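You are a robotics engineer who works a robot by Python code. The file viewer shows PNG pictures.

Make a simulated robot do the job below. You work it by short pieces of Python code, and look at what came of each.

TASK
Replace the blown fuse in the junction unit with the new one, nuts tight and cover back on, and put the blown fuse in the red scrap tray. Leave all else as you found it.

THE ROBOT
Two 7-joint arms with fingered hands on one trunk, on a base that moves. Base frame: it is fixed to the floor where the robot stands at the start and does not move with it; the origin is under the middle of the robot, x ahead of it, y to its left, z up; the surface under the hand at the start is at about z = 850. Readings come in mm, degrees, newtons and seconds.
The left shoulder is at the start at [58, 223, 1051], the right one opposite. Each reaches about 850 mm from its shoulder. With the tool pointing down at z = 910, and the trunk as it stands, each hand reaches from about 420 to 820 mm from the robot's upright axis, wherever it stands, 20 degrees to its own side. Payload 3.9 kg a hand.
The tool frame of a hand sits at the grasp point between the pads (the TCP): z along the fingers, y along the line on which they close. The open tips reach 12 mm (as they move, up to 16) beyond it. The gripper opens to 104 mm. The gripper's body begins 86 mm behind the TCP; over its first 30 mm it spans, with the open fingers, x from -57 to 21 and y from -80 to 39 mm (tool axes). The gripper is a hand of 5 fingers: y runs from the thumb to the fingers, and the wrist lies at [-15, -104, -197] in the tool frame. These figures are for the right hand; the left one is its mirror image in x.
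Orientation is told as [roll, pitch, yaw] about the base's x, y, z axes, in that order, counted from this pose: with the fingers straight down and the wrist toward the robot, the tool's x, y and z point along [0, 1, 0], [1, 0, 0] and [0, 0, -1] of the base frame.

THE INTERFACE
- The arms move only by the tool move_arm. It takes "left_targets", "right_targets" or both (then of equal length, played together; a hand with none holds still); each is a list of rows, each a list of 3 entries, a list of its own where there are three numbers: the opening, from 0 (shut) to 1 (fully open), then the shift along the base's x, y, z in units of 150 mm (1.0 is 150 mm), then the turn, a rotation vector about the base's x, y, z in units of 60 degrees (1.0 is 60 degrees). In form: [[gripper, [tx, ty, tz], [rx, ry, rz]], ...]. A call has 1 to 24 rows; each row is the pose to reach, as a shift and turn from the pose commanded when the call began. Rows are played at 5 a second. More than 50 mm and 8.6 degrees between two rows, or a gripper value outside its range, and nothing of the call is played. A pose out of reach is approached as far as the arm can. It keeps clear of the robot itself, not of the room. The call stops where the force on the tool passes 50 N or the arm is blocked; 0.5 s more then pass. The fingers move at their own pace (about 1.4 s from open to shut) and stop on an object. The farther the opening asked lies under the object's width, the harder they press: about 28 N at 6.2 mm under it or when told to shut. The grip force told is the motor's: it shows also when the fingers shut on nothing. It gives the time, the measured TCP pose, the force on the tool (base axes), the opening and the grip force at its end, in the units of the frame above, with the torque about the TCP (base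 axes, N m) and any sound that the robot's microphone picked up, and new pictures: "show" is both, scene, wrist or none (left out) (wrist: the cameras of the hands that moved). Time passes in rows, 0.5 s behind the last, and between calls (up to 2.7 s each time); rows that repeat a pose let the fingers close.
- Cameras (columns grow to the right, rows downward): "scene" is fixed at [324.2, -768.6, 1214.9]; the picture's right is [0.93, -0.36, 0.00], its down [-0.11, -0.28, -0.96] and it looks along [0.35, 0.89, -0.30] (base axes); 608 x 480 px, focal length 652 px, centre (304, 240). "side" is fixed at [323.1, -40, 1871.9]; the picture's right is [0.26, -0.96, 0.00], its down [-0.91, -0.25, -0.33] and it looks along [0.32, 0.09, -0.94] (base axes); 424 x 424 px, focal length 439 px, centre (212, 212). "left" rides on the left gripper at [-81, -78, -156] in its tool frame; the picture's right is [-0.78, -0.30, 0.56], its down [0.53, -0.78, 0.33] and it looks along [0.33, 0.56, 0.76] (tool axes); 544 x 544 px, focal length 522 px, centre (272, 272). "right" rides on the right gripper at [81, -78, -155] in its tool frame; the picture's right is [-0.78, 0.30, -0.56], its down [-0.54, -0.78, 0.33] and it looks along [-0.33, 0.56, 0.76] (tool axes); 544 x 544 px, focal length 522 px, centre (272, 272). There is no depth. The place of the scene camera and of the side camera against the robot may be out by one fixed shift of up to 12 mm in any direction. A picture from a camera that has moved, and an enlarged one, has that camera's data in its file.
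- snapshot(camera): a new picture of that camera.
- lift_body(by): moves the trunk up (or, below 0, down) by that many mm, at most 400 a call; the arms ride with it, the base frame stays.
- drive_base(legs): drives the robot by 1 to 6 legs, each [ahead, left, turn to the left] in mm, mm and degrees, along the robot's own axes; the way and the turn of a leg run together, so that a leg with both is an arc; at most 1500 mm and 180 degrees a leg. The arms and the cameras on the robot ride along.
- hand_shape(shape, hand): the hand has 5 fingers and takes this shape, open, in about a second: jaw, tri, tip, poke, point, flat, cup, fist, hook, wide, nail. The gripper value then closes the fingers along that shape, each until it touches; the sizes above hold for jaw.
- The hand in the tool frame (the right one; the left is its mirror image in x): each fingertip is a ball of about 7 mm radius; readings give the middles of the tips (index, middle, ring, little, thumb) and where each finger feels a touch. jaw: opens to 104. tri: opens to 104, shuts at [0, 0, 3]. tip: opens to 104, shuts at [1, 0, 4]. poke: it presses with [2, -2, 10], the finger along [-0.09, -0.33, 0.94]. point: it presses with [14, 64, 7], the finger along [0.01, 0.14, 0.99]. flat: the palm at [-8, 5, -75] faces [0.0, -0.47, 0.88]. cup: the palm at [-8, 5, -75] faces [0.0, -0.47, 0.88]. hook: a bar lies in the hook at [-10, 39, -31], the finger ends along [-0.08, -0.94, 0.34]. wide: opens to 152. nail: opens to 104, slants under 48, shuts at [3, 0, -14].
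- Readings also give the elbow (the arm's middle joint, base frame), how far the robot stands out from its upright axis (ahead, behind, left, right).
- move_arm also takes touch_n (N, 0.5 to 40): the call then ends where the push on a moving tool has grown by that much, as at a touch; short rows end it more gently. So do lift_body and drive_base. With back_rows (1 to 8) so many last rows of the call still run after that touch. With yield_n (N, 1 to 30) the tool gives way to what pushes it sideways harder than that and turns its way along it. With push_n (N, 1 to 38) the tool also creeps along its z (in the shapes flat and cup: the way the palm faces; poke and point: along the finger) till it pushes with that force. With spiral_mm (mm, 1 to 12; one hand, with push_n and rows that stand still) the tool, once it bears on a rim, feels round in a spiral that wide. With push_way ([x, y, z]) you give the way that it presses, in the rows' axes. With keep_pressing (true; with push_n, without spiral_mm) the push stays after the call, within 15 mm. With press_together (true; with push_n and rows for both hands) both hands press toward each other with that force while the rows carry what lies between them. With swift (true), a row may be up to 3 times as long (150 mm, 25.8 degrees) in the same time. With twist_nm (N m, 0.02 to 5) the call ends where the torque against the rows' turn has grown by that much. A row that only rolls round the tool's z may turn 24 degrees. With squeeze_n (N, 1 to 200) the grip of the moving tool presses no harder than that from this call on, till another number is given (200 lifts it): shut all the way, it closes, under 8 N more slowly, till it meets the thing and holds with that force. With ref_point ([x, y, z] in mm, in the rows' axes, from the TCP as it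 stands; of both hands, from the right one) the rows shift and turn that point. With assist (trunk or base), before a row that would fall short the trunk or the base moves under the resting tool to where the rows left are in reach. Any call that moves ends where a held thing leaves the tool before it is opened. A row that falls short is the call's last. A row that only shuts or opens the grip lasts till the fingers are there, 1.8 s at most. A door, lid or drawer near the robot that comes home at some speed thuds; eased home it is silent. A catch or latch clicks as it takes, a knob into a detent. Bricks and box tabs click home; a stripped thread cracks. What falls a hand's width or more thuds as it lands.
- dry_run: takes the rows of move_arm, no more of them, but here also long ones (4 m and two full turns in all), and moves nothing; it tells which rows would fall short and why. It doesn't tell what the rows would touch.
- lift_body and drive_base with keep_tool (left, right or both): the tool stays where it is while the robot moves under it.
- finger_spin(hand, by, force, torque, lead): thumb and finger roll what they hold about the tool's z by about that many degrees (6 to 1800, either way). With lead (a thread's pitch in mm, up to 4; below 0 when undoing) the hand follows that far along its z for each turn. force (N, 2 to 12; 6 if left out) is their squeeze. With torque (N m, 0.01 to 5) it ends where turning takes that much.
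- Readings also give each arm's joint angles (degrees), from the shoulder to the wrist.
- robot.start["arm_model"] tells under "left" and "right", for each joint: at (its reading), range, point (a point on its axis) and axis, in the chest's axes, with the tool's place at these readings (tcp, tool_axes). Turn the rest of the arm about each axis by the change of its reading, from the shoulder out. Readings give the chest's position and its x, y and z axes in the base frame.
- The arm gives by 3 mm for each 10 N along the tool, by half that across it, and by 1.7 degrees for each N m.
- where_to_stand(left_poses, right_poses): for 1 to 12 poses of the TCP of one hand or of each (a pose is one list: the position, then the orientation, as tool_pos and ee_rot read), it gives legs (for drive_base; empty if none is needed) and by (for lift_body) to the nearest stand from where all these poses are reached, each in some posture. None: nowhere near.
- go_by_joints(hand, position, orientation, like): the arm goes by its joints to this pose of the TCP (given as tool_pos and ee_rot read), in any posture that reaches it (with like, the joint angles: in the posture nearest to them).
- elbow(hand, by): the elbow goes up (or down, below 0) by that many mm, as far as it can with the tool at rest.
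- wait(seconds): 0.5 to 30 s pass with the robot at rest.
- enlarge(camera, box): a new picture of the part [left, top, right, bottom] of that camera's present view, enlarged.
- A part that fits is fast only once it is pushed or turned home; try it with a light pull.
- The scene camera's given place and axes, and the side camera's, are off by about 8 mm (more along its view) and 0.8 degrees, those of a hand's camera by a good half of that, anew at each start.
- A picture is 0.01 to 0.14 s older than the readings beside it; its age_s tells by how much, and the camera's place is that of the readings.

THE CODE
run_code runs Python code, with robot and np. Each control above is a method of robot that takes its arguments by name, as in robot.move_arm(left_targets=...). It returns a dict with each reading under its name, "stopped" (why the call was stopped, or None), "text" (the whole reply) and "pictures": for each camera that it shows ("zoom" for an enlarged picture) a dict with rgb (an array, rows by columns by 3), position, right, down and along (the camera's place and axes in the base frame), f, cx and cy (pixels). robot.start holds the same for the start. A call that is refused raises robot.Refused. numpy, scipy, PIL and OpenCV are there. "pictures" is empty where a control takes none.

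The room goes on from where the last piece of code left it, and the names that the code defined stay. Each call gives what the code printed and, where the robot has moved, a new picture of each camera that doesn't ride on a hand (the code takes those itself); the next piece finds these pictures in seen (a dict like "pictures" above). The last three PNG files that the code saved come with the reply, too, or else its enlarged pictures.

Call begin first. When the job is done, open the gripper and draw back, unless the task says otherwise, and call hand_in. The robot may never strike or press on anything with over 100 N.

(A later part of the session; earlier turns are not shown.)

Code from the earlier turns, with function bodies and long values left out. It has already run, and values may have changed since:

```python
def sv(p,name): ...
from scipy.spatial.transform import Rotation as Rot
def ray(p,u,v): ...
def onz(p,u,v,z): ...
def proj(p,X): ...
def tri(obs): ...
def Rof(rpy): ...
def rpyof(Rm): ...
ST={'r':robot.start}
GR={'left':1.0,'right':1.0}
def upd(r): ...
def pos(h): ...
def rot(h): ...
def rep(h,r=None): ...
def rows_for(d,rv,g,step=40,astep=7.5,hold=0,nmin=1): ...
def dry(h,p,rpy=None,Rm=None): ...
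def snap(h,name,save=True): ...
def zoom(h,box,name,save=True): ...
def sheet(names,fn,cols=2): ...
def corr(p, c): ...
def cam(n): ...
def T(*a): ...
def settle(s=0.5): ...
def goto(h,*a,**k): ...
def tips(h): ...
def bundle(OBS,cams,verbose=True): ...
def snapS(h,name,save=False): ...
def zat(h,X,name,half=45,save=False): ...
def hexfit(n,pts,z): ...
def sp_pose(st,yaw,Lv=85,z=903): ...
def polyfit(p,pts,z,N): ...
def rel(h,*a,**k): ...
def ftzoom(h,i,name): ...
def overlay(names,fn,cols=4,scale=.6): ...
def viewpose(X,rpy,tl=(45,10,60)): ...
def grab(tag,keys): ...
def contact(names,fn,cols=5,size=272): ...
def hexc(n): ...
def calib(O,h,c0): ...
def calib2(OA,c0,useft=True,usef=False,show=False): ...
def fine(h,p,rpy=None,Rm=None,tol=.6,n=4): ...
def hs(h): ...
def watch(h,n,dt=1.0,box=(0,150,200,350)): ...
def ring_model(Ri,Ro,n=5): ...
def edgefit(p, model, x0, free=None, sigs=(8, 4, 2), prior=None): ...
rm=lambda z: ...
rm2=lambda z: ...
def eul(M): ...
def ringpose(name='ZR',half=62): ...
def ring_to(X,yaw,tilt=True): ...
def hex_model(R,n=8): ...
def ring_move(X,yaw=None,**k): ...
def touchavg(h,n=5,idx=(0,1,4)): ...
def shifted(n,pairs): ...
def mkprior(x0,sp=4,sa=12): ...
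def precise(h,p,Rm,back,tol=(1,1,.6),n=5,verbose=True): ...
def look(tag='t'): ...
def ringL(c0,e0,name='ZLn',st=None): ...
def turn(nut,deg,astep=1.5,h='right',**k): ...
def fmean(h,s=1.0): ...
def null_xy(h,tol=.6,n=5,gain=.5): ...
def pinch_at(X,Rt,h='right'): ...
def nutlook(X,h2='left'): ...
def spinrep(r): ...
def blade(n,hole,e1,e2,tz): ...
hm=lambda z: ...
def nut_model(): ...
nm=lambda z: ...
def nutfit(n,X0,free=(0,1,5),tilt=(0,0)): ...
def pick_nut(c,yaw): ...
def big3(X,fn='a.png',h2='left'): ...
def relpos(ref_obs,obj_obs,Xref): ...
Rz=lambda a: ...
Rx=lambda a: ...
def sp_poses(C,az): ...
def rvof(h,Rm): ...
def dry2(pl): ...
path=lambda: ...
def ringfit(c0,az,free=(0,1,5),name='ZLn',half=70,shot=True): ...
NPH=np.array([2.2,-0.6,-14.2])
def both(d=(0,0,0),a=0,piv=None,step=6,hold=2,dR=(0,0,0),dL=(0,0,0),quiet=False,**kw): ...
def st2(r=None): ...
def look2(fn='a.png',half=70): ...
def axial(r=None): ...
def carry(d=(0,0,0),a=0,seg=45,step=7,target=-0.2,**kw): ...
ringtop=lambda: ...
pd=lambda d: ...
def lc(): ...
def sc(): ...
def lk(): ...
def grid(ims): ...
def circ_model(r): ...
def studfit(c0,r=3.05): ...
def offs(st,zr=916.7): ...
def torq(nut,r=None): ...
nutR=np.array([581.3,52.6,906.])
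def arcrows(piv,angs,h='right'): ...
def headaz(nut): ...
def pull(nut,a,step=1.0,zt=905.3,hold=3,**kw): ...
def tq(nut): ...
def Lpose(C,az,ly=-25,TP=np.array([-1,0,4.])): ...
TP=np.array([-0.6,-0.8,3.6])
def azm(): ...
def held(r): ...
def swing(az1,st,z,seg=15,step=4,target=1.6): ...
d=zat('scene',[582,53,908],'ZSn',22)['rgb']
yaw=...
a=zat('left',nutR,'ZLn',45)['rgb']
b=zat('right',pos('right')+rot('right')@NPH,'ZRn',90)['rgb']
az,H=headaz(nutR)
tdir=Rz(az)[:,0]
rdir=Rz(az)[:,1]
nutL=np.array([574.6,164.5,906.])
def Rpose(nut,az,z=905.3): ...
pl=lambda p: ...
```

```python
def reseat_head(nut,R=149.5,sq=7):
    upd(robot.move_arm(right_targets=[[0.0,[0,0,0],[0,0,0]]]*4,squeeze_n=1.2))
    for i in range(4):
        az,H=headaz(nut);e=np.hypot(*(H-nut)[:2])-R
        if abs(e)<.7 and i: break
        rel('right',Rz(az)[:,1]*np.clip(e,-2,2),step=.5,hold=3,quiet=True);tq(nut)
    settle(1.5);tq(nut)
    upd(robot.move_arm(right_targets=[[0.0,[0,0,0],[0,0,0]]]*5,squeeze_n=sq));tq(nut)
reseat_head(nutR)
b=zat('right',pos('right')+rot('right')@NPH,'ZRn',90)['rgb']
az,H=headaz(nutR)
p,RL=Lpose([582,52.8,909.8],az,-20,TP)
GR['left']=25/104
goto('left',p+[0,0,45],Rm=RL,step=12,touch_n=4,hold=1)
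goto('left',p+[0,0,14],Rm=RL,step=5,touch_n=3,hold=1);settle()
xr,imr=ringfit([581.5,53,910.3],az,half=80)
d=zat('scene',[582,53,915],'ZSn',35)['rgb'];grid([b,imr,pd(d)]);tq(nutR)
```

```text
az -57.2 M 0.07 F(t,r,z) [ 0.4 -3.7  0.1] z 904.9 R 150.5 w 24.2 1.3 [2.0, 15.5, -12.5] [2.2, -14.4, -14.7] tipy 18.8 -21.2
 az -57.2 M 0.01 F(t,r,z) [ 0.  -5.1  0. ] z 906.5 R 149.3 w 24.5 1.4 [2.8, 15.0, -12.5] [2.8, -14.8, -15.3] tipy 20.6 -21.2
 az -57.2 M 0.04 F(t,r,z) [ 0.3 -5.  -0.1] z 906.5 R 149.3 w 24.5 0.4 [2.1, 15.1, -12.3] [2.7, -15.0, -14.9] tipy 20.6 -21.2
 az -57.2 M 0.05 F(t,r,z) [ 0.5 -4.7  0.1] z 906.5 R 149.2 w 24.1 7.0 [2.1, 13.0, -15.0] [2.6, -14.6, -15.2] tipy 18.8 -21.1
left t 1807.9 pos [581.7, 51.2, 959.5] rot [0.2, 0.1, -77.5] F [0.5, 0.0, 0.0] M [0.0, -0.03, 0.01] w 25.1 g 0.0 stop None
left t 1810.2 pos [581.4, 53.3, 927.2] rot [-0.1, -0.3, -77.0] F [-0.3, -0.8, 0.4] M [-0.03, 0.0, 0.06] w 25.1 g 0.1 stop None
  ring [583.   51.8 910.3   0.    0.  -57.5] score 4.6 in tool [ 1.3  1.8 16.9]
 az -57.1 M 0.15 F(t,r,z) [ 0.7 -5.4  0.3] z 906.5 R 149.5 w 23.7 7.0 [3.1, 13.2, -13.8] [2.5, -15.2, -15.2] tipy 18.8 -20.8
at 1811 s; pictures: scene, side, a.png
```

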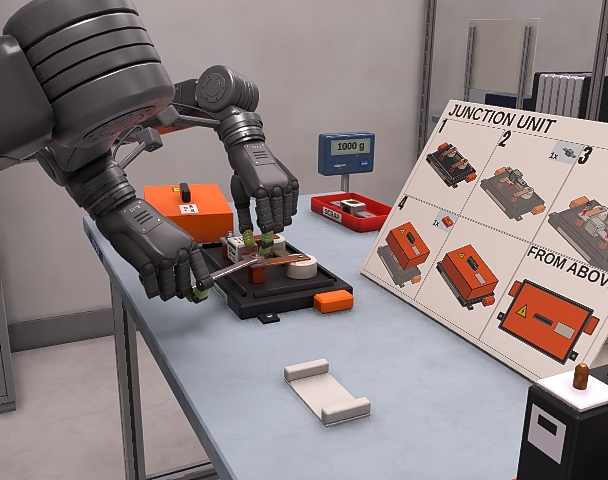

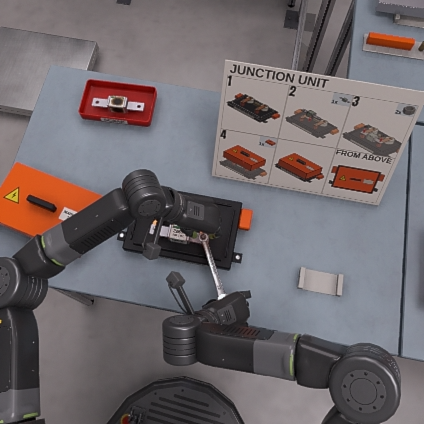

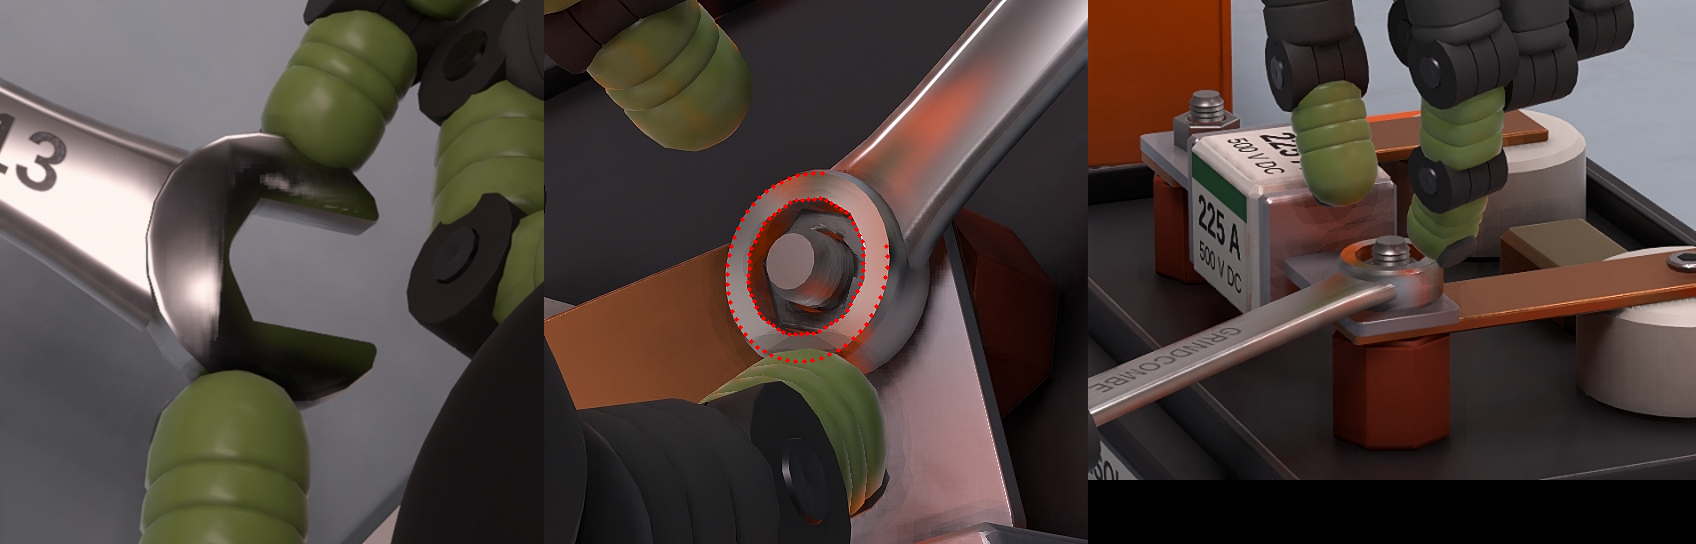

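```python
az,H=headaz(nutR);rdir=Rz(az)[:,1]
rel('right',-rdir*2.8,step=.7,hold=3,quiet=True);tq(nutR)
for i in range(5):
    rel('right',[0,0,-4]+rdir*0.1*i,step=1,hold=3,quiet=True,touch_n=3);tq(nutR)
    if ST['r']['right_mean force'] and ST['r']['right_mean force'][2]>0.6: break
xr,imr=ringfit([582.5,52,910.3],az,half=80,free=(0,1,2,3,4,5))
d=zat('scene',[530,20,900],'ZSn',70)['rgb'];grid([imr,pd(d)])
```

```text
az -57.6 M 0.17 F(t,r,z) [ 0.7 -0.5 -0.3] z 906.3 R 151.5 w 23.7 6.5 [3.0, 14.6, -14.5] [3.3, -15.3, -14.6] tipy 18.8 -20.8
 az -56.5 M 0.21 F(t,r,z) [ 1.4 -1.2  1.5] z 901.0 R 151.1 w 23.5 7.2 [2.9, 14.1, -14.3] [3.2, -14.6, -14.8] tipy 18.8 -19.8
  ring [582.3  51.9 911.3   2.7   0.3 -57.5] score 4.8 in tool [ 0.5  1.6 15.8]
at 1814 s; pictures: scene, side, a.png
```

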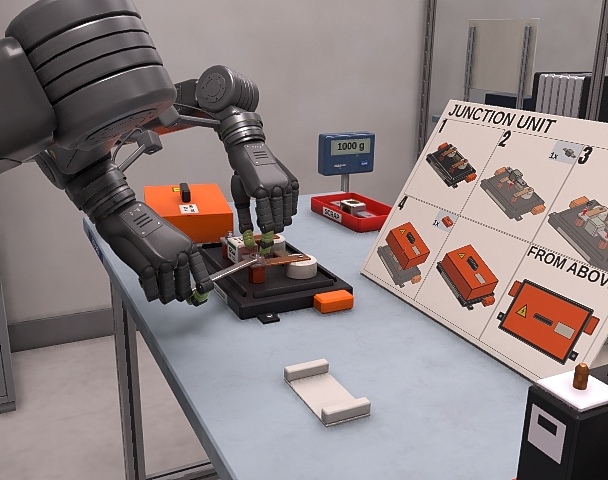

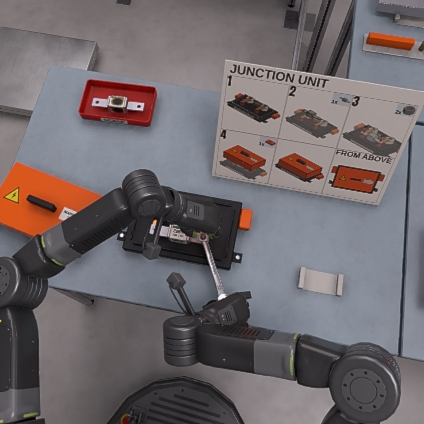

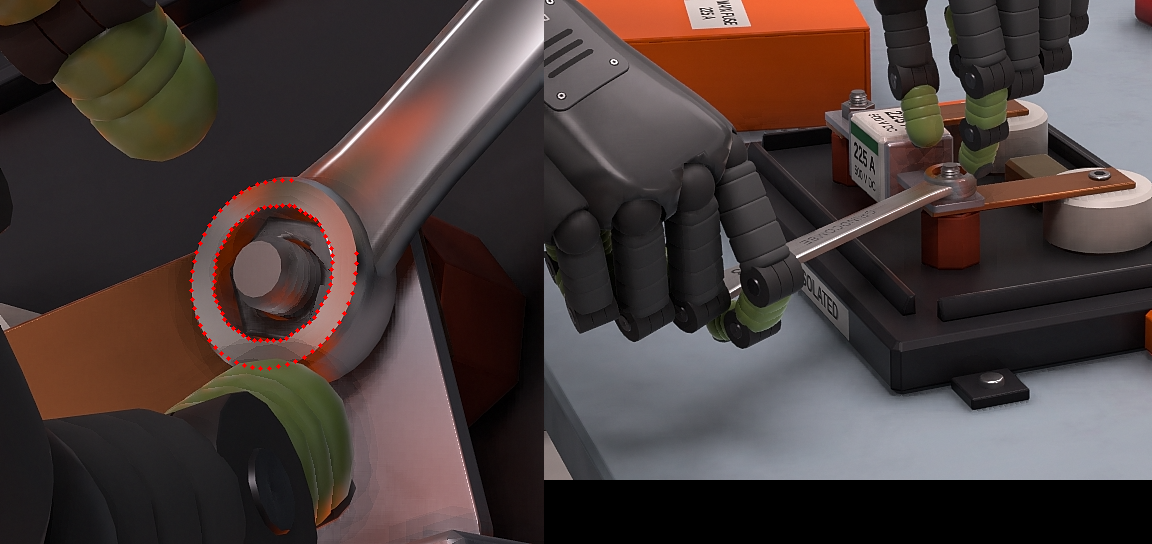

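```python
az,H=headaz(nutR);tdir=Rz(az)[:,0];rdir=Rz(az)[:,1]
rel('right',tdir*4,step=1,hold=3,quiet=True);tq(nutR)
for i in range(6):
    if fmean('right',.8)[2]>0.25: break
    rel('right',[0,0,-3]+rdir*0.2,step=1,hold=3,quiet=True,touch_n=3);tq(nutR)
b=zat('right',pos('right')+rot('right')@NPH,'ZRn',90)['rgb']
GR['right']=35/104;rel('right',[0,0,0],hold=5);hs('right');settle(1.5)
c=zat('right',pos('right')+rot('right')@NPH,'ZRn',90)['rgb']
xr,imr=ringfit([582.5,52,910.3],az,half=80,free=(0,1,2,3,4,5))
grid([b,c,imr])
```

```text
az -55.7 M -0.05 F(t,r,z) [-0.5 -0.8 -0.2] z 901.8 R 151.4 w 23.4 7.1 [2.4, 13.9, -13.9] [3.0, -15.6, -15.9] tipy 18.8 -19.8
 az -55.3 M -0.00 F(t,r,z) [-0.2 -1.1  0.1] z 898.8 R 150.0 w 23.4 7.0 [2.5, 14.9, -14.2] [2.9, -13.9, -15.3] tipy 18.8 -19.8
right t 1820.9 pos [459.7, -32.3, 884.5] rot [14.4, 0.2, -56.3] F [0.6, 0.9, 0.4] M [0.02, 0.02, 0.01] w 34.9 g 0.1 stop None
  tips [[2.1, 25.7, -14.5], [-9.4, -2.9, -46.8], [-25.6, -6.9, -55.9], [-35.2, -8.6, -62.1], [1.3, -26.0, -15.4]] 
  touch None
  ring [582.   51.4 912.1   6.9   0.6 -53.2] score 5.0 in tool [ 0.   2.4 15.1]
at 1822 s; pictures: scene, side, a.png
```

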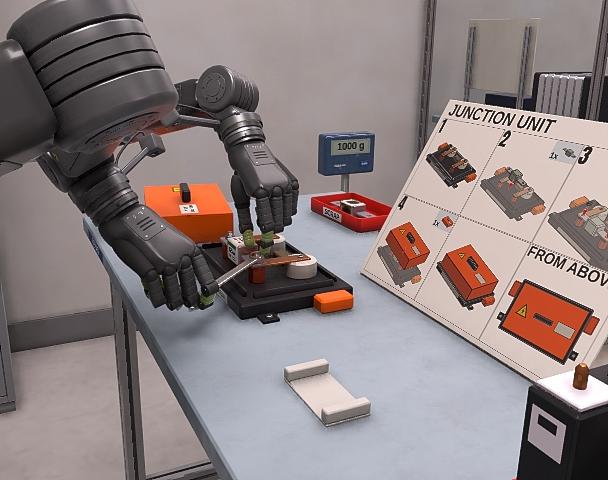

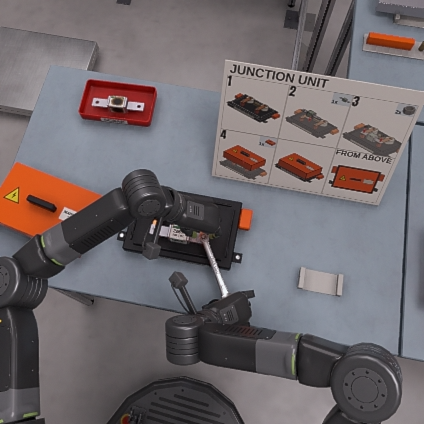

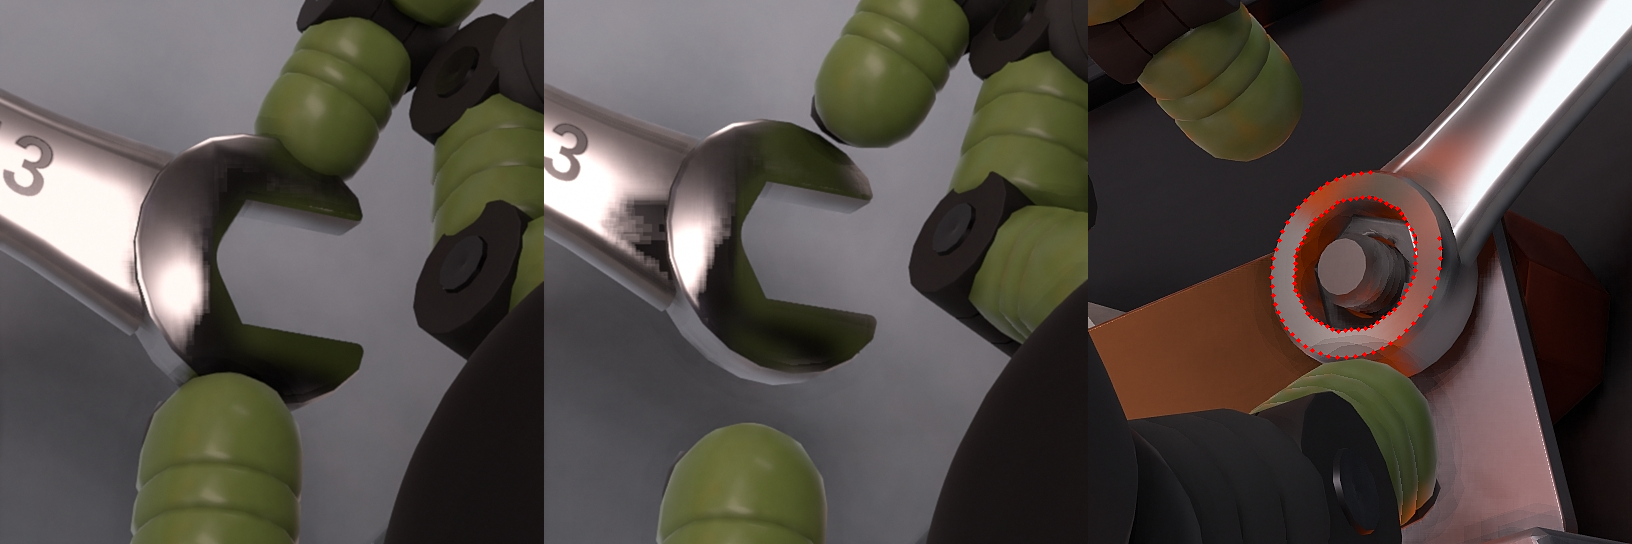

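```python
def headfit(nut,zs=np.arange(880,910,1.0),R0=152.1):
    # fit the head's top outline (circle r 14.7) by edges; depth from the known distance to the ring
    p=cam('ZRn');az,H=headaz(nut);ang=np.radians(np.linspace(-25,205,36))
    Pm=np.c_[14.6*np.cos(ang),14.6*np.sin(ang),0*ang];Nm=np.c_[np.cos(ang),np.sin(ang),0*ang];m=lambda z:(Pm,Nm)
    return p,m
pr=cam('ZRn')
out=[(326,190),(305,150),(270,127),(225,120),(185,128),(150,155),(130,195),(124,240),(131,290),(160,338),(205,366),(255,372),(300,358),(330,335)]
Rc=np.array([582,51.8,909.3])
for z in (886,888,890,892,894,896):
    az=-53.5;pitch=np.arcsin((909.3-z)/152);n=Rz(az)@Rx(np.degrees(pitch))@np.array([0,0,1.])
    W=[]
    for u,v in out:
        o,d=ray(pr,u,v);W.append(o+d*((Rc-o)@n)/(d@n))
    W=np.array(W);B=Rz(az)@Rx(np.degrees(pitch));Q=(W-Rc)@B
    A=np.c_[2*Q[:,:2],np.ones(len(Q))];s=np.linalg.lstsq(A,(Q[:,:2]**2).sum(1),rcond=None)[0]
    print(z,'centre',np.round(s[:2],1),'r',round(np.sqrt(s[2]+s[0]**2+s[1]**2),2),np.round(Rc+B@np.array([*s[:2],-2.4]),1))
print(headaz(nutR))
```

```text
886 centre [   2.1 -150.6] r 15.23 [463.9 -38.3 883.8]
888 centre [   1.2 -149.8] r 15.01 [463.8 -37.2 885.9]
890 centre [   0.2 -148.9] r 14.79 [463.6 -36.1 888. ]
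892 centre [  -0.7 -148.2] r 14.57 [463.5 -35.  890.1]
894 centre [  -1.7 -147.4] r 14.36 [463.3 -33.9 892.1]
896 centre [  -2.6 -146.7] r 14.15 [463.2 -32.9 894.1]
(np.float64(-55.26808381192782), array([458.2, -32.7, 898.8]))
at 1822 s; pictures: none, as the robot has not moved
```

```python
az=-53.5;RR=Rz(az)@Rx(16)@Rof([0,0,0])
Hc=np.array([463.5,-35.5,889.2])+Rz(az)[:,1]*1.0
GR['right']=38/104;rel('right',[0,0,0],hold=3)
goto('right',Hc-RR@NPH+[0,0,7],Rm=RR,step=2,astep=1,touch_n=2,hold=1)
goto('right',Hc-RR@NPH+[0,0,1.5],Rm=RR,step=1.2,touch_n=2,hold=2);hs('right');settle()
print(headaz(nutR))
c=zat('right',pos('right')+rot('right')@NPH,'ZRn',90)['rgb'];d=zat('scene',Hc,'ZSn',45)['rgb'];e=zat('left',nutR,'ZLn',80)['rgb']
grid([c,pd(d),e])
```

```text
right t 1823.4 pos [459.7, -32.4, 884.5] rot [14.4, 0.2, -56.3] F [0.7, -0.3, 0.5] M [-0.03, 0.02, 0.02] w 37.5 g 0.1 stop None
right t 1825.2 pos [464.5, -34.0, 881.8] rot [16.3, -0.2, -53.5] F [-0.7, 0.1, -0.3] M [0.01, 0.0, 0.01] w 37.5 g 0.1 stop None
right t 1827.2 pos [467.3, -35.0, 876.0] rot [16.0, 0.4, -53.4] F [0.1, -0.1, 0.3] M [0.0, 0.01, -0.04] w 37.5 g 0.2 stop None
  tips [[1.7, 26.0, -14.0], [-9.4, -2.9, -46.8], [-25.6, -6.9, -55.9], [-35.2, -8.6, -62.1], [2.0, -26.4, -14.8]] 
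  touch None
(np.float64(-52.748126070395614), array([465.4, -35.6, 890.4]))
at 1828 s; pictures: scene, side, a.png
```

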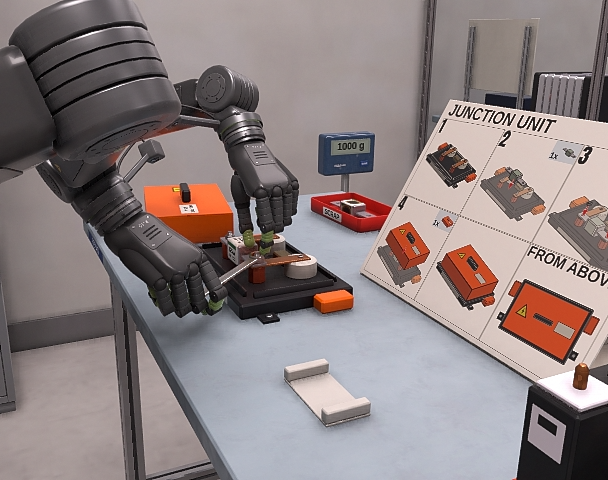

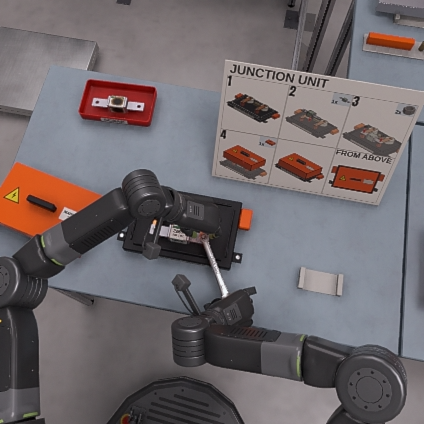

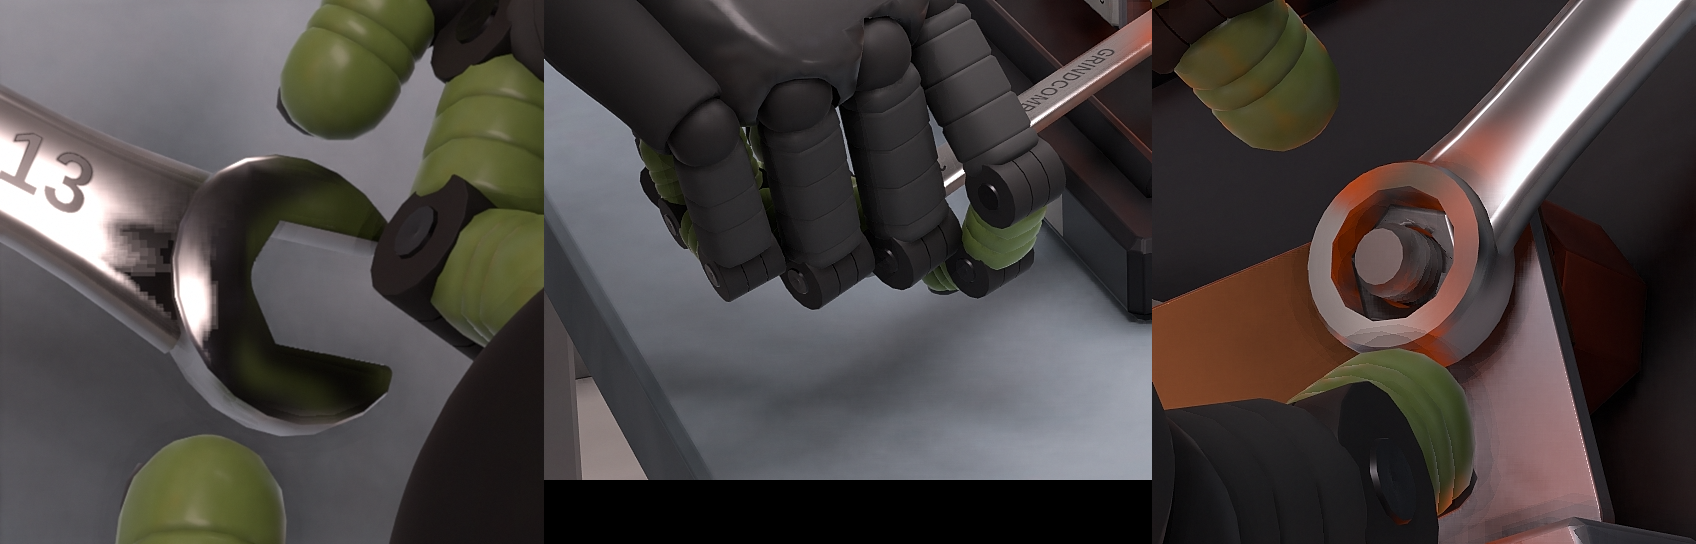

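```python
rdir=Rz(az)[:,1];p=pos('right')-rdir*2.5+[0,0,-0.3]
precise('right',p,RR,[0,0,1.5],tol=(.8,1.5,.8),n=3)
c0=zat('right',pos('right')+rot('right')@NPH,'ZRn',90)['rgb']
GR['right']=0.0
r=upd(robot.move_arm(right_targets=[[0.0,[0,0,0],[0,0,0]]]*7,squeeze_n=7));tq(nutR);touchavg('right',3,(0,4))
c=zat('right',pos('right')+rot('right')@NPH,'ZRn',90)['rgb']
grid([c0,c])
```

```text
err(tool) [-2.5 -0.  -0.4] rv [-0.2 -0.2 -0.1]
  err(tool) [-1.6  0.4  0.7] rv [-0.3 -0.2 -0.1]
  err(tool) [-0.   0.4 -1. ] rv [ 0.   0.3 -0.1]
 az -52.9 M 0.00 F(t,r,z) [ 0.  -0.3  0.1] z 889.1 R 148.0 w 24.5 3.8 [1.9, 13.9, -13.0] [2.9, -15.7, -14.8] tipy 19.0 -20.8
  tips [[1.5, 19.0, -12.9], [2.3, -20.8, -15.5]] 
  touch [[2.2, 13.5, -13.2], [2.9, -16.0, -14.6]] n [3 3] w 24.5 3.0
at 1836 s; pictures: scene, side, a.png
```

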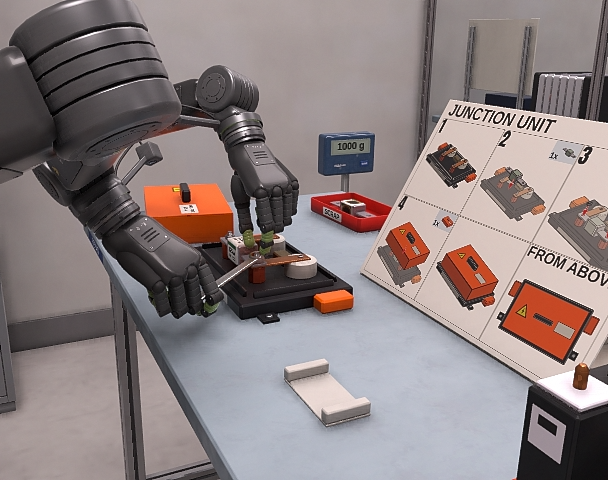

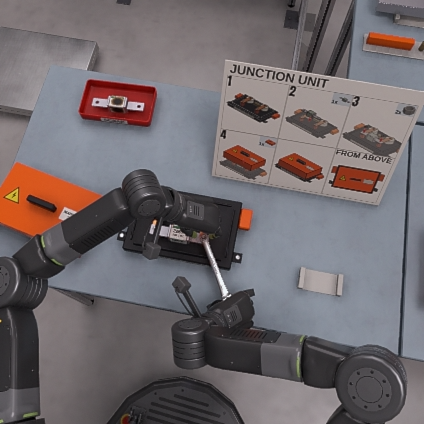

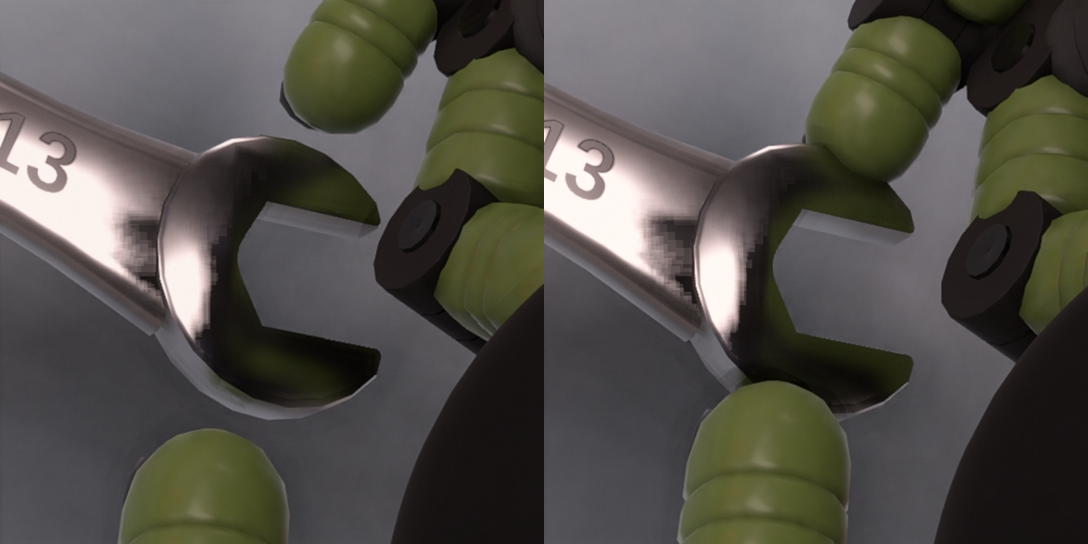

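```python
tdir=Rz(az)[:,0]
rel('right',[0,0,16.5]-rdir*1.2-tdir*3,rv=np.degrees(Rot.from_matrix(Rz(az)@Rx(-1)@Rz(-az)).as_rotvec()),step=1.5,hold=3,quiet=True,touch_n=3,squeeze_n=7);tq(nutR)
az,H=headaz(nutR)
xr,imr=ringfit([582.5,52,910.3],az,half=80,free=(0,1,2,3,4,5));xr,imr=ringfit([582.5,52,910.3],az,shot=False)
p,RL=Lpose([xr[0],xr[1],910.4],az,-20,np.array([-0.2,-0.5,3.6]))
GR['left']=24/104;rel('left',[0,0,0],hold=3,quiet=True)
goto('left',p+[0,0,5],Rm=RL,step=2,touch_n=2.5,hold=2);hs('left')
precise('left',p+[0,0,.4],RL,[0,0,2],tol=(.7,1.2,.8),n=4);hs('left');rep('left')
xr,imr=ringfit([582.5,52,910.3],az,half=70)
d=zat('scene',[582,53,912],'ZSn',28)['rgb'];grid([imr,pd(d)])
```

```text
az -53.6 M 0.03 F(t,r,z) [ 0.2 -1.1 -0.3] z 904.8 R 149.1 w 24.8 3.3 [1.9, 13.9, -13.3] [3.1, -15.8, -15.0] tipy 19.0 -20.8
  ring [582.3  52.  911.5   1.7   0.8 -53.6] score 4.8 in tool [ 0.5  1.6 15.6]
  ring [583.1  51.6 910.3   0.    0.  -54.4] score 4.7 in tool [ 1.1  2.2 16.8]
left t 1842.6 pos [584.4, 48.9, 920.4] rot [-0.2, 0.1, -73.7] F [-0.6, -0.1, -0.8] M [0.0, 0.02, 0.04] w 23.3 g 0.0 stop None
  tips [[-0.1, 19.0, 3.8], [8.6, -3.7, -47.9], [24.8, -7.1, -56.4], [36.8, -8.7, -61.8], [-0.2, -20.2, 3.4]] 
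  touch None
  err(tool) [-0.3 -2.3  6.1] rv [-0.  -0.2  0.1]
  err(tool) [-1.7 -0.2 -0.1] rv [-0.2  0.5 -0.4]
  err(tool) [-0.1  1.2 -0.1] rv [ 0.1 -0.3  0.1]
  tips [[-0.1, 19.0, 3.8], [8.6, -3.7, -47.9], [24.8, -7.1, -56.4], [36.8, -8.7, -61.8], [-0.2, -20.2, 3.4]] 
  touch None
left t 1846.9 pos [583.2, 52.4, 914.3] rot [-0.3, 0.0, -73.7] F [1.2, 0.0, 0.4] M [-0.01, 0.0, 0.01] w 23.3 g 0.1 stop None
  ring [583.1  51.9 910.3   0.    0.  -54.7] score 4.6 in tool [-0.2  0.5  4. ]
at 1847 s; pictures: scene, side, a.png
```

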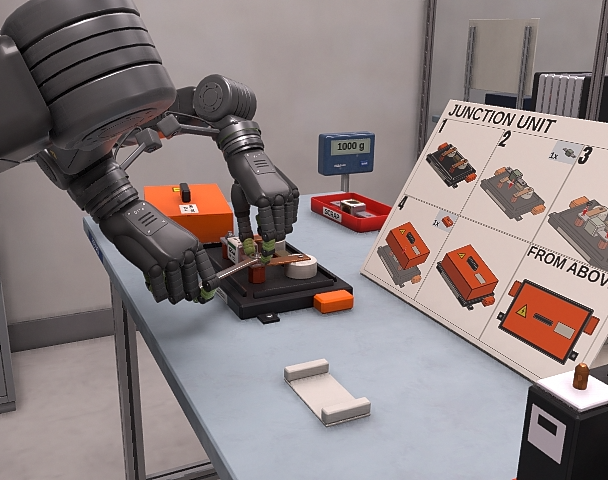

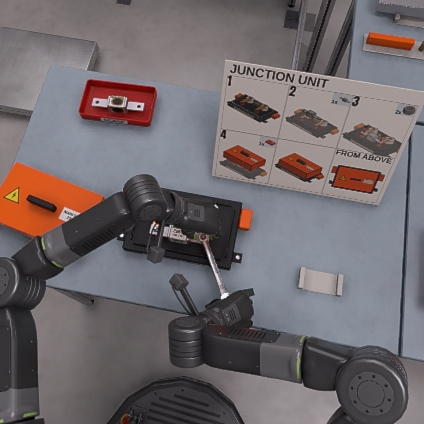

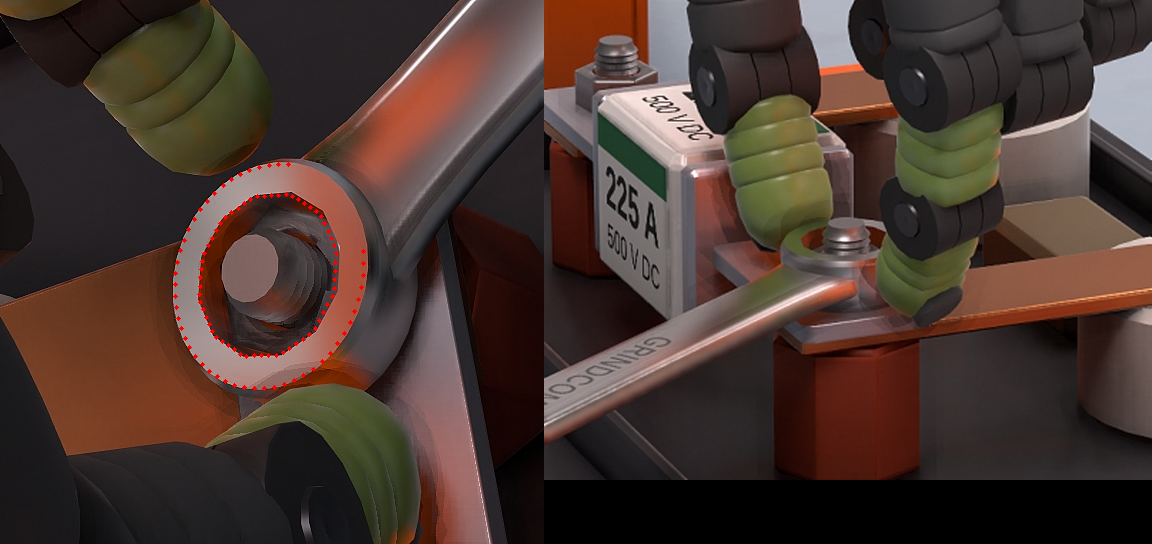

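```python
rel('left',-rot('left')[:,0]*0.9+rot('left')[:,1]*0.8,step=.4,hold=2)
GR['left']=0.0
r=upd(robot.move_arm(left_targets=[[0.0,[0,0,0],[0,0,0]]]*6,squeeze_n=7));rep('left');hs('left')
xr,a=ringfit([582.5,52,910.3],az,half=70)
RT=(xr[:3]-pos('left'))@rot('left');settle();st2()
r=both([0,0,5],step=.7,hold=2,touch_n=4)
r=both([0,0,5],step=.7,hold=2,touch_n=4);hs('left')
xr,b=ringfit(ringtop(),az,half=70);d=zat('scene',[582,53,912],'ZSn',28)['rgb'];grid([a,b,pd(d)])
```

```text
left t 1848.1 pos [582.8, 51.7, 916.6] rot [-0.3, 0.0, -73.7] F [-0.4, 0.5, 0.2] M [-0.04, -0.02, -0.02] w 23.3 g 0.0 stop None
left t 1850.3 pos [582.6, 51.9, 916.6] rot [-0.3, 0.0, -73.6] F [-0.8, 2.3, 0.1] M [0.0, 0.02, 0.04] w 16.2 g 7.1 stop None
  tips [[0.9, 13.5, 4.0], [8.2, -1.6, -58.4], [25.3, -5.0, -65.4], [37.1, -5.0, -69.5], [-1.0, -17.0, 3.0]] 
  touch [[-2.8, 9.0, 6.1], None, None, None, [1.4, -11.8, 4.2]]
  ring [582.7  52.1 910.3   0.    0.  -55.9] score 3.7 in tool [ 0.2 -0.2  6.3]
  l [582.6, 52.0, 916.6] [-0.3, 0.0, -73.6] F [-0.03, 1.06, 0.12] w 16.1 g 7.2 touch [[-1.3, 8.9, 4.8], None, None, None, [0.9, -12.4, 4.2]]
  r [462.8, -35.4, 890.5] [15.0, -0.2, -53.9] F [-1.35, -0.41, -0.35] w 24.6 g 2.8 touch [[3.4, 14.4, -12.9], None, None, None, [3.1, -16.3, -14.8]]
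  t 1850.8 ringtop [582.7  52.2 910.3] az -54.1 len 150.1 dz -5.5 
  l [581.7, 51.0, 919.7] [-0.3, -0.1, -73.7] F [2.2, -0.1, 0.7] w 11.2 g 7.0 touch [[-2.5, 8.1, 9.5], None, None, None, [1.4, -12.1, 9.4]]
  r [461.1, -35.6, 894.8] [15.0, -0.2, -54.0] F [0.4, 0.7, -0.6] w 24.7 g 3.1 touch [[3.3, 13.7, -12.9], None, None, None, [3.5, -16.5, -15.4]]
  t 1852.6 ringtop [581.8  51.2 913.4] az -54.5 len 150.3 dz -4.3 stopped in row 6 (left hand): the force on the tool changed by as much as was asked; the commanded pose now lies on the row's line, as far along as the tool got
  l [580.9, 50.5, 922.5] [-0.3, 0.0, -73.7] F [-0.7, -0.3, -0.2] w 10.7 g 4.6 touch [None, None, None, None, None]
  r [461.4, -35.8, 898.3] [15.0, -0.3, -53.9] F [0.5, -0.6, -0.6] w 24.7 g 3.1 touch [[2.3, 14.5, -12.8], None, None, None, [3.5, -16.5, -15.0]]
  t 1854.4 ringtop [581.   50.7 916.2] az -54.4 len 149.2 dz -3.6 stopped in row 7 (left hand): the held thing left the tool; the commanded pose is now the measured one
  tips [[-2.0, 5.2, 2.0], [8.5, -3.0, -55.9], [25.6, -5.0, -63.3], [36.1, -7.8, -68.3], [0.0, -9.0, 0.8]] 
  touch None
  ring [580.3  58.5 916.2   0.    0.  -53.1] score 2.4 in tool [ 1.7 -7.8  6.3]
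at 1855 s; pictures: scene, side, a.png
```

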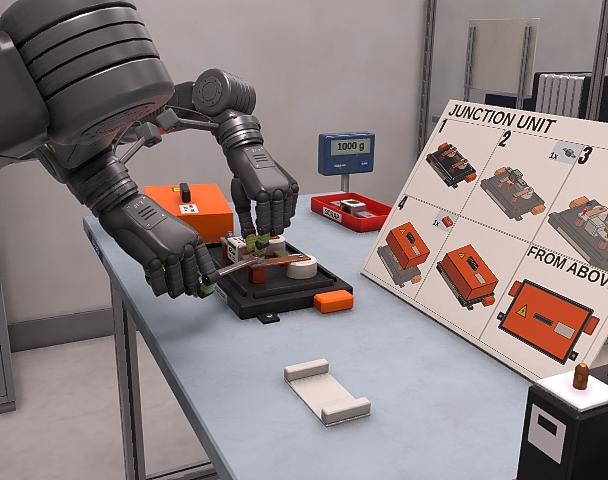

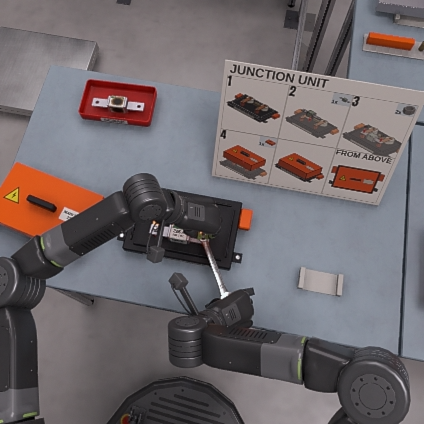

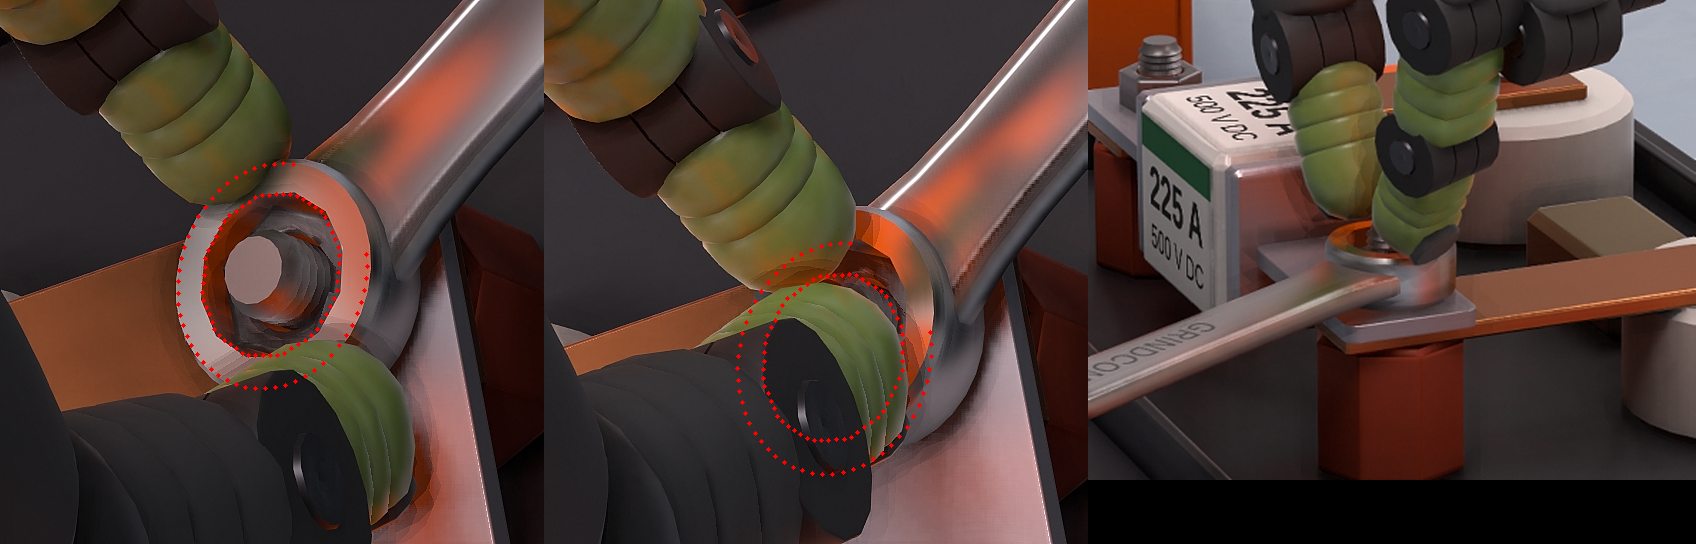

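```python
GR['left']=24/104;rel('left',[0,0,0],hold=4,quiet=True)
rel('right',[0,0,-7.3],step=1.2,hold=3,quiet=True,touch_n=3);tq(nutR)
def grab_ring(st,az,ly=-20,sq=7):
    GR['left']=24/104;rel('left',[0,0,0],hold=2,quiet=True)
    p,RL=Lpose([st[0],st[1],910.4],az,ly,np.array([0.5,-0.6,3.6]))
    goto('left',p+[0,0,3],Rm=RL,step=2,touch_n=2.5,hold=2,quiet=True)
    precise('left',p+[0,0,1],RL,[0,0,2],tol=(.7,1.2,1.5),n=4)
    r=upd(robot.move_arm(left_targets=[[GR['left'],[0,0,0],[0,0,0]]]*8,push_n=1.5));rep('left');hs('left')
    xr,a=ringfit([st[0],st[1],910.3],az,half=70)
    return a
a=grab_ring([583,51.8],az)
d=zat('scene',[582,53,912],'ZSn',28)['rgb'];grid([a,pd(d)])
```

```text
az -53.9 M -0.04 F(t,r,z) [-0.4 -0.7 -0.5] z 903.9 R 147.7 w 24.7 2.9 [1.9, 13.9, -12.8] [3.1, -16.6, -14.9] tipy 18.8 -22.0
  err(tool) [-1.1 -0.3  3.1] rv [ 0.1 -0.3  0.1]
  err(tool) [-0.3  0.8  0.6] rv [-0.3  0.3  0. ]
left t 1865.1 pos [582.0, 51.7, 914.5] rot [0.4, 0.1, -73.7] F [-0.2, 0.4, 0.9] M [0.03, -0.02, 0.04] w 23.4 g 0.1 stop None
  tips [[0.4, 18.9, 3.5], [8.8, -4.3, -47.3], [24.6, -7.5, -54.5], [35.6, -9.1, -62.6], [-0.1, -19.7, 2.9]] 
  touch [None, None, None, None, [-2.3, -22.2, 12.7]]
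  ring [583.   54.1 910.3   0.    0.  -54.5] score 5.0 in tool [ 1.6 -2.   4.2]
at 1865 s; pictures: scene, side, a.png
```

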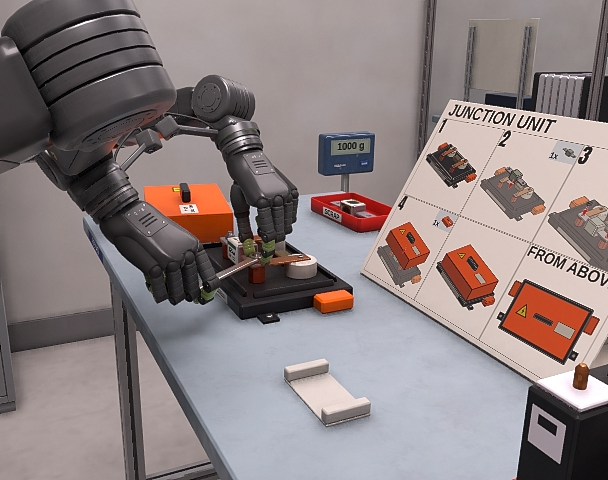

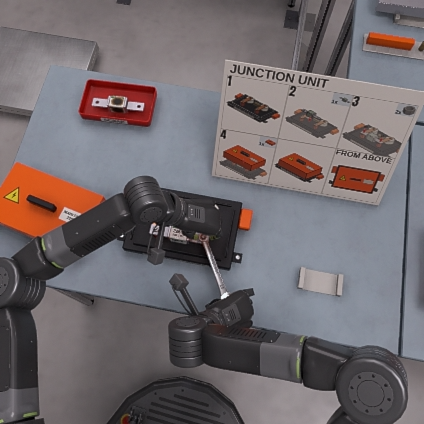

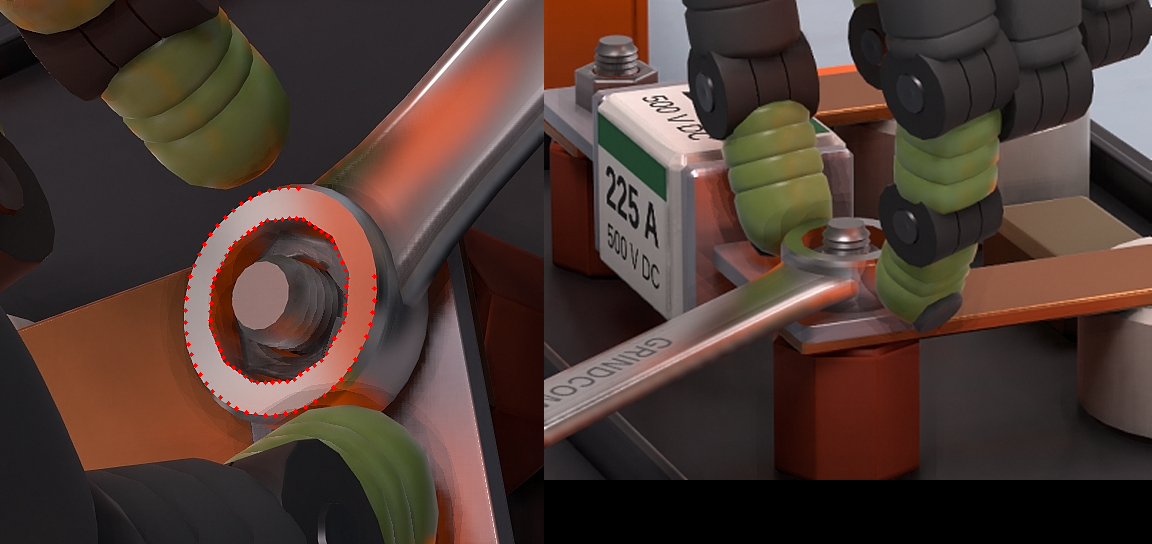

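```python
def close_lift(st,az,dz=9):
    global RT
    GR['left']=0.0
    r=upd(robot.move_arm(left_targets=[[0.0,[0,0,0],[0,0,0]]]*6,squeeze_n=7,push_n=2));rep('left');hs('left')
    xr,a=ringfit([st[0],st[1],910.3],az,half=70)
    RT=(xr[:3]-pos('left'))@rot('left');settle();st2()
    r=both([0,0,dz/2],step=.7,hold=2,touch_n=6)
    if held(r): r=both([0,0,dz/2],step=.7,hold=2,touch_n=6)
    hs('left')
    xr,b=ringfit(ringtop(),az,half=70);return a,b
a,b=close_lift([583,53],az,10)
d=zat('scene',[582,53,912],'ZSn',28)['rgb'];grid([a,b,pd(d)])
```

```text
left t 1867.2 pos [582.5, 52.1, 914.2] rot [0.2, 0.1, -73.6] F [-0.6, 0.9, 2.8] M [0.03, 0.0, 0.04] w 15.7 g 7.0 stop None
  tips [[-0.3, 14.1, 4.2], [7.2, -3.2, -57.7], [24.7, -5.4, -64.7], [35.8, -7.5, -69.9], [-0.5, -16.1, 3.6]] 
  touch [[-1.9, 9.7, 4.0], None, None, None, [-0.2, -12.9, 4.6]]
  ring [583.1  53.9 910.3   0.    0.  -54.2] score 4.4 in tool [ 1.1 -1.6  3.9]
  l [582.5, 52.1, 914.2] [0.2, 0.1, -73.6] F [-1.4, 1.31, 2.95] w 15.7 g 7.4 touch [[-1.9, 10.0, 3.8], None, None, None, [-0.3, -12.2, 5.4]]
  r [463.5, -33.8, 889.8] [15.0, -0.3, -53.9] F [-1.07, -0.2, -0.16] w 25.0 g 2.8 touch [[3.0, 13.6, -14.2], None, None, None, [3.9, -15.9, -14.5]]
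  t 1867.7 ringtop [583.1  53.9 910.3] az -54.0 len 149.9 dz -6.2 
  l [583.6, 52.3, 917.2] [0.4, 0.0, -73.7] F [0.1, 0.35, -0.64] w 14.0 g 7.1 touch [[-1.6, 9.8, 4.0], None, None, None, [0.8, -10.9, 2.5]]
  r [462.1, -34.2, 895.7] [15.0, -0.3, -53.9] F [-0.76, 0.07, 0.01] w 24.2 g 3.5 touch [[2.0, 13.7, -12.9], None, None, None, [3.1, -16.0, -14.4]]
  t 1869.9 ringtop [584.2  54.1 913.3] az -54.4 len 152.2 dz -3.3 
  l [581.4, 52.6, 923.6] [0.3, 0.0, -73.5] F [0.39, 0.06, -0.28] w 13.9 g 7.3 touch [[-1.8, 10.2, 3.5], None, None, None, [0.8, -11.1, 2.5]]
  r [462.0, -34.2, 901.1] [15.0, -0.3, -53.9] F [-0.55, -0.12, -0.44] w 24.2 g 3.3 touch [[2.7, 13.6, -12.7], None, None, None, [2.5, -15.7, -14.0]]
  t 1872.1 ringtop [582.   54.4 919.7] az -53.8 len 150.7 dz -4.3 
  tips [[-0.3, 14.1, 4.2], [8.0, -1.7, -59.1], [25.3, -5.9, -66.3], [37.1, -5.9, -70.6], [-0.3, -17.1, 3.0]] 
  touch [[-1.8, 10.2, 3.5], None, None, None, [0.8, -11.1, 2.5]]
  ring [581.1  53.3 919.7   0.    0.  -54.9] score 4.2 in tool [-0.1 -0.7  3.9]
at 1872 s; pictures: scene, side, a.png
```

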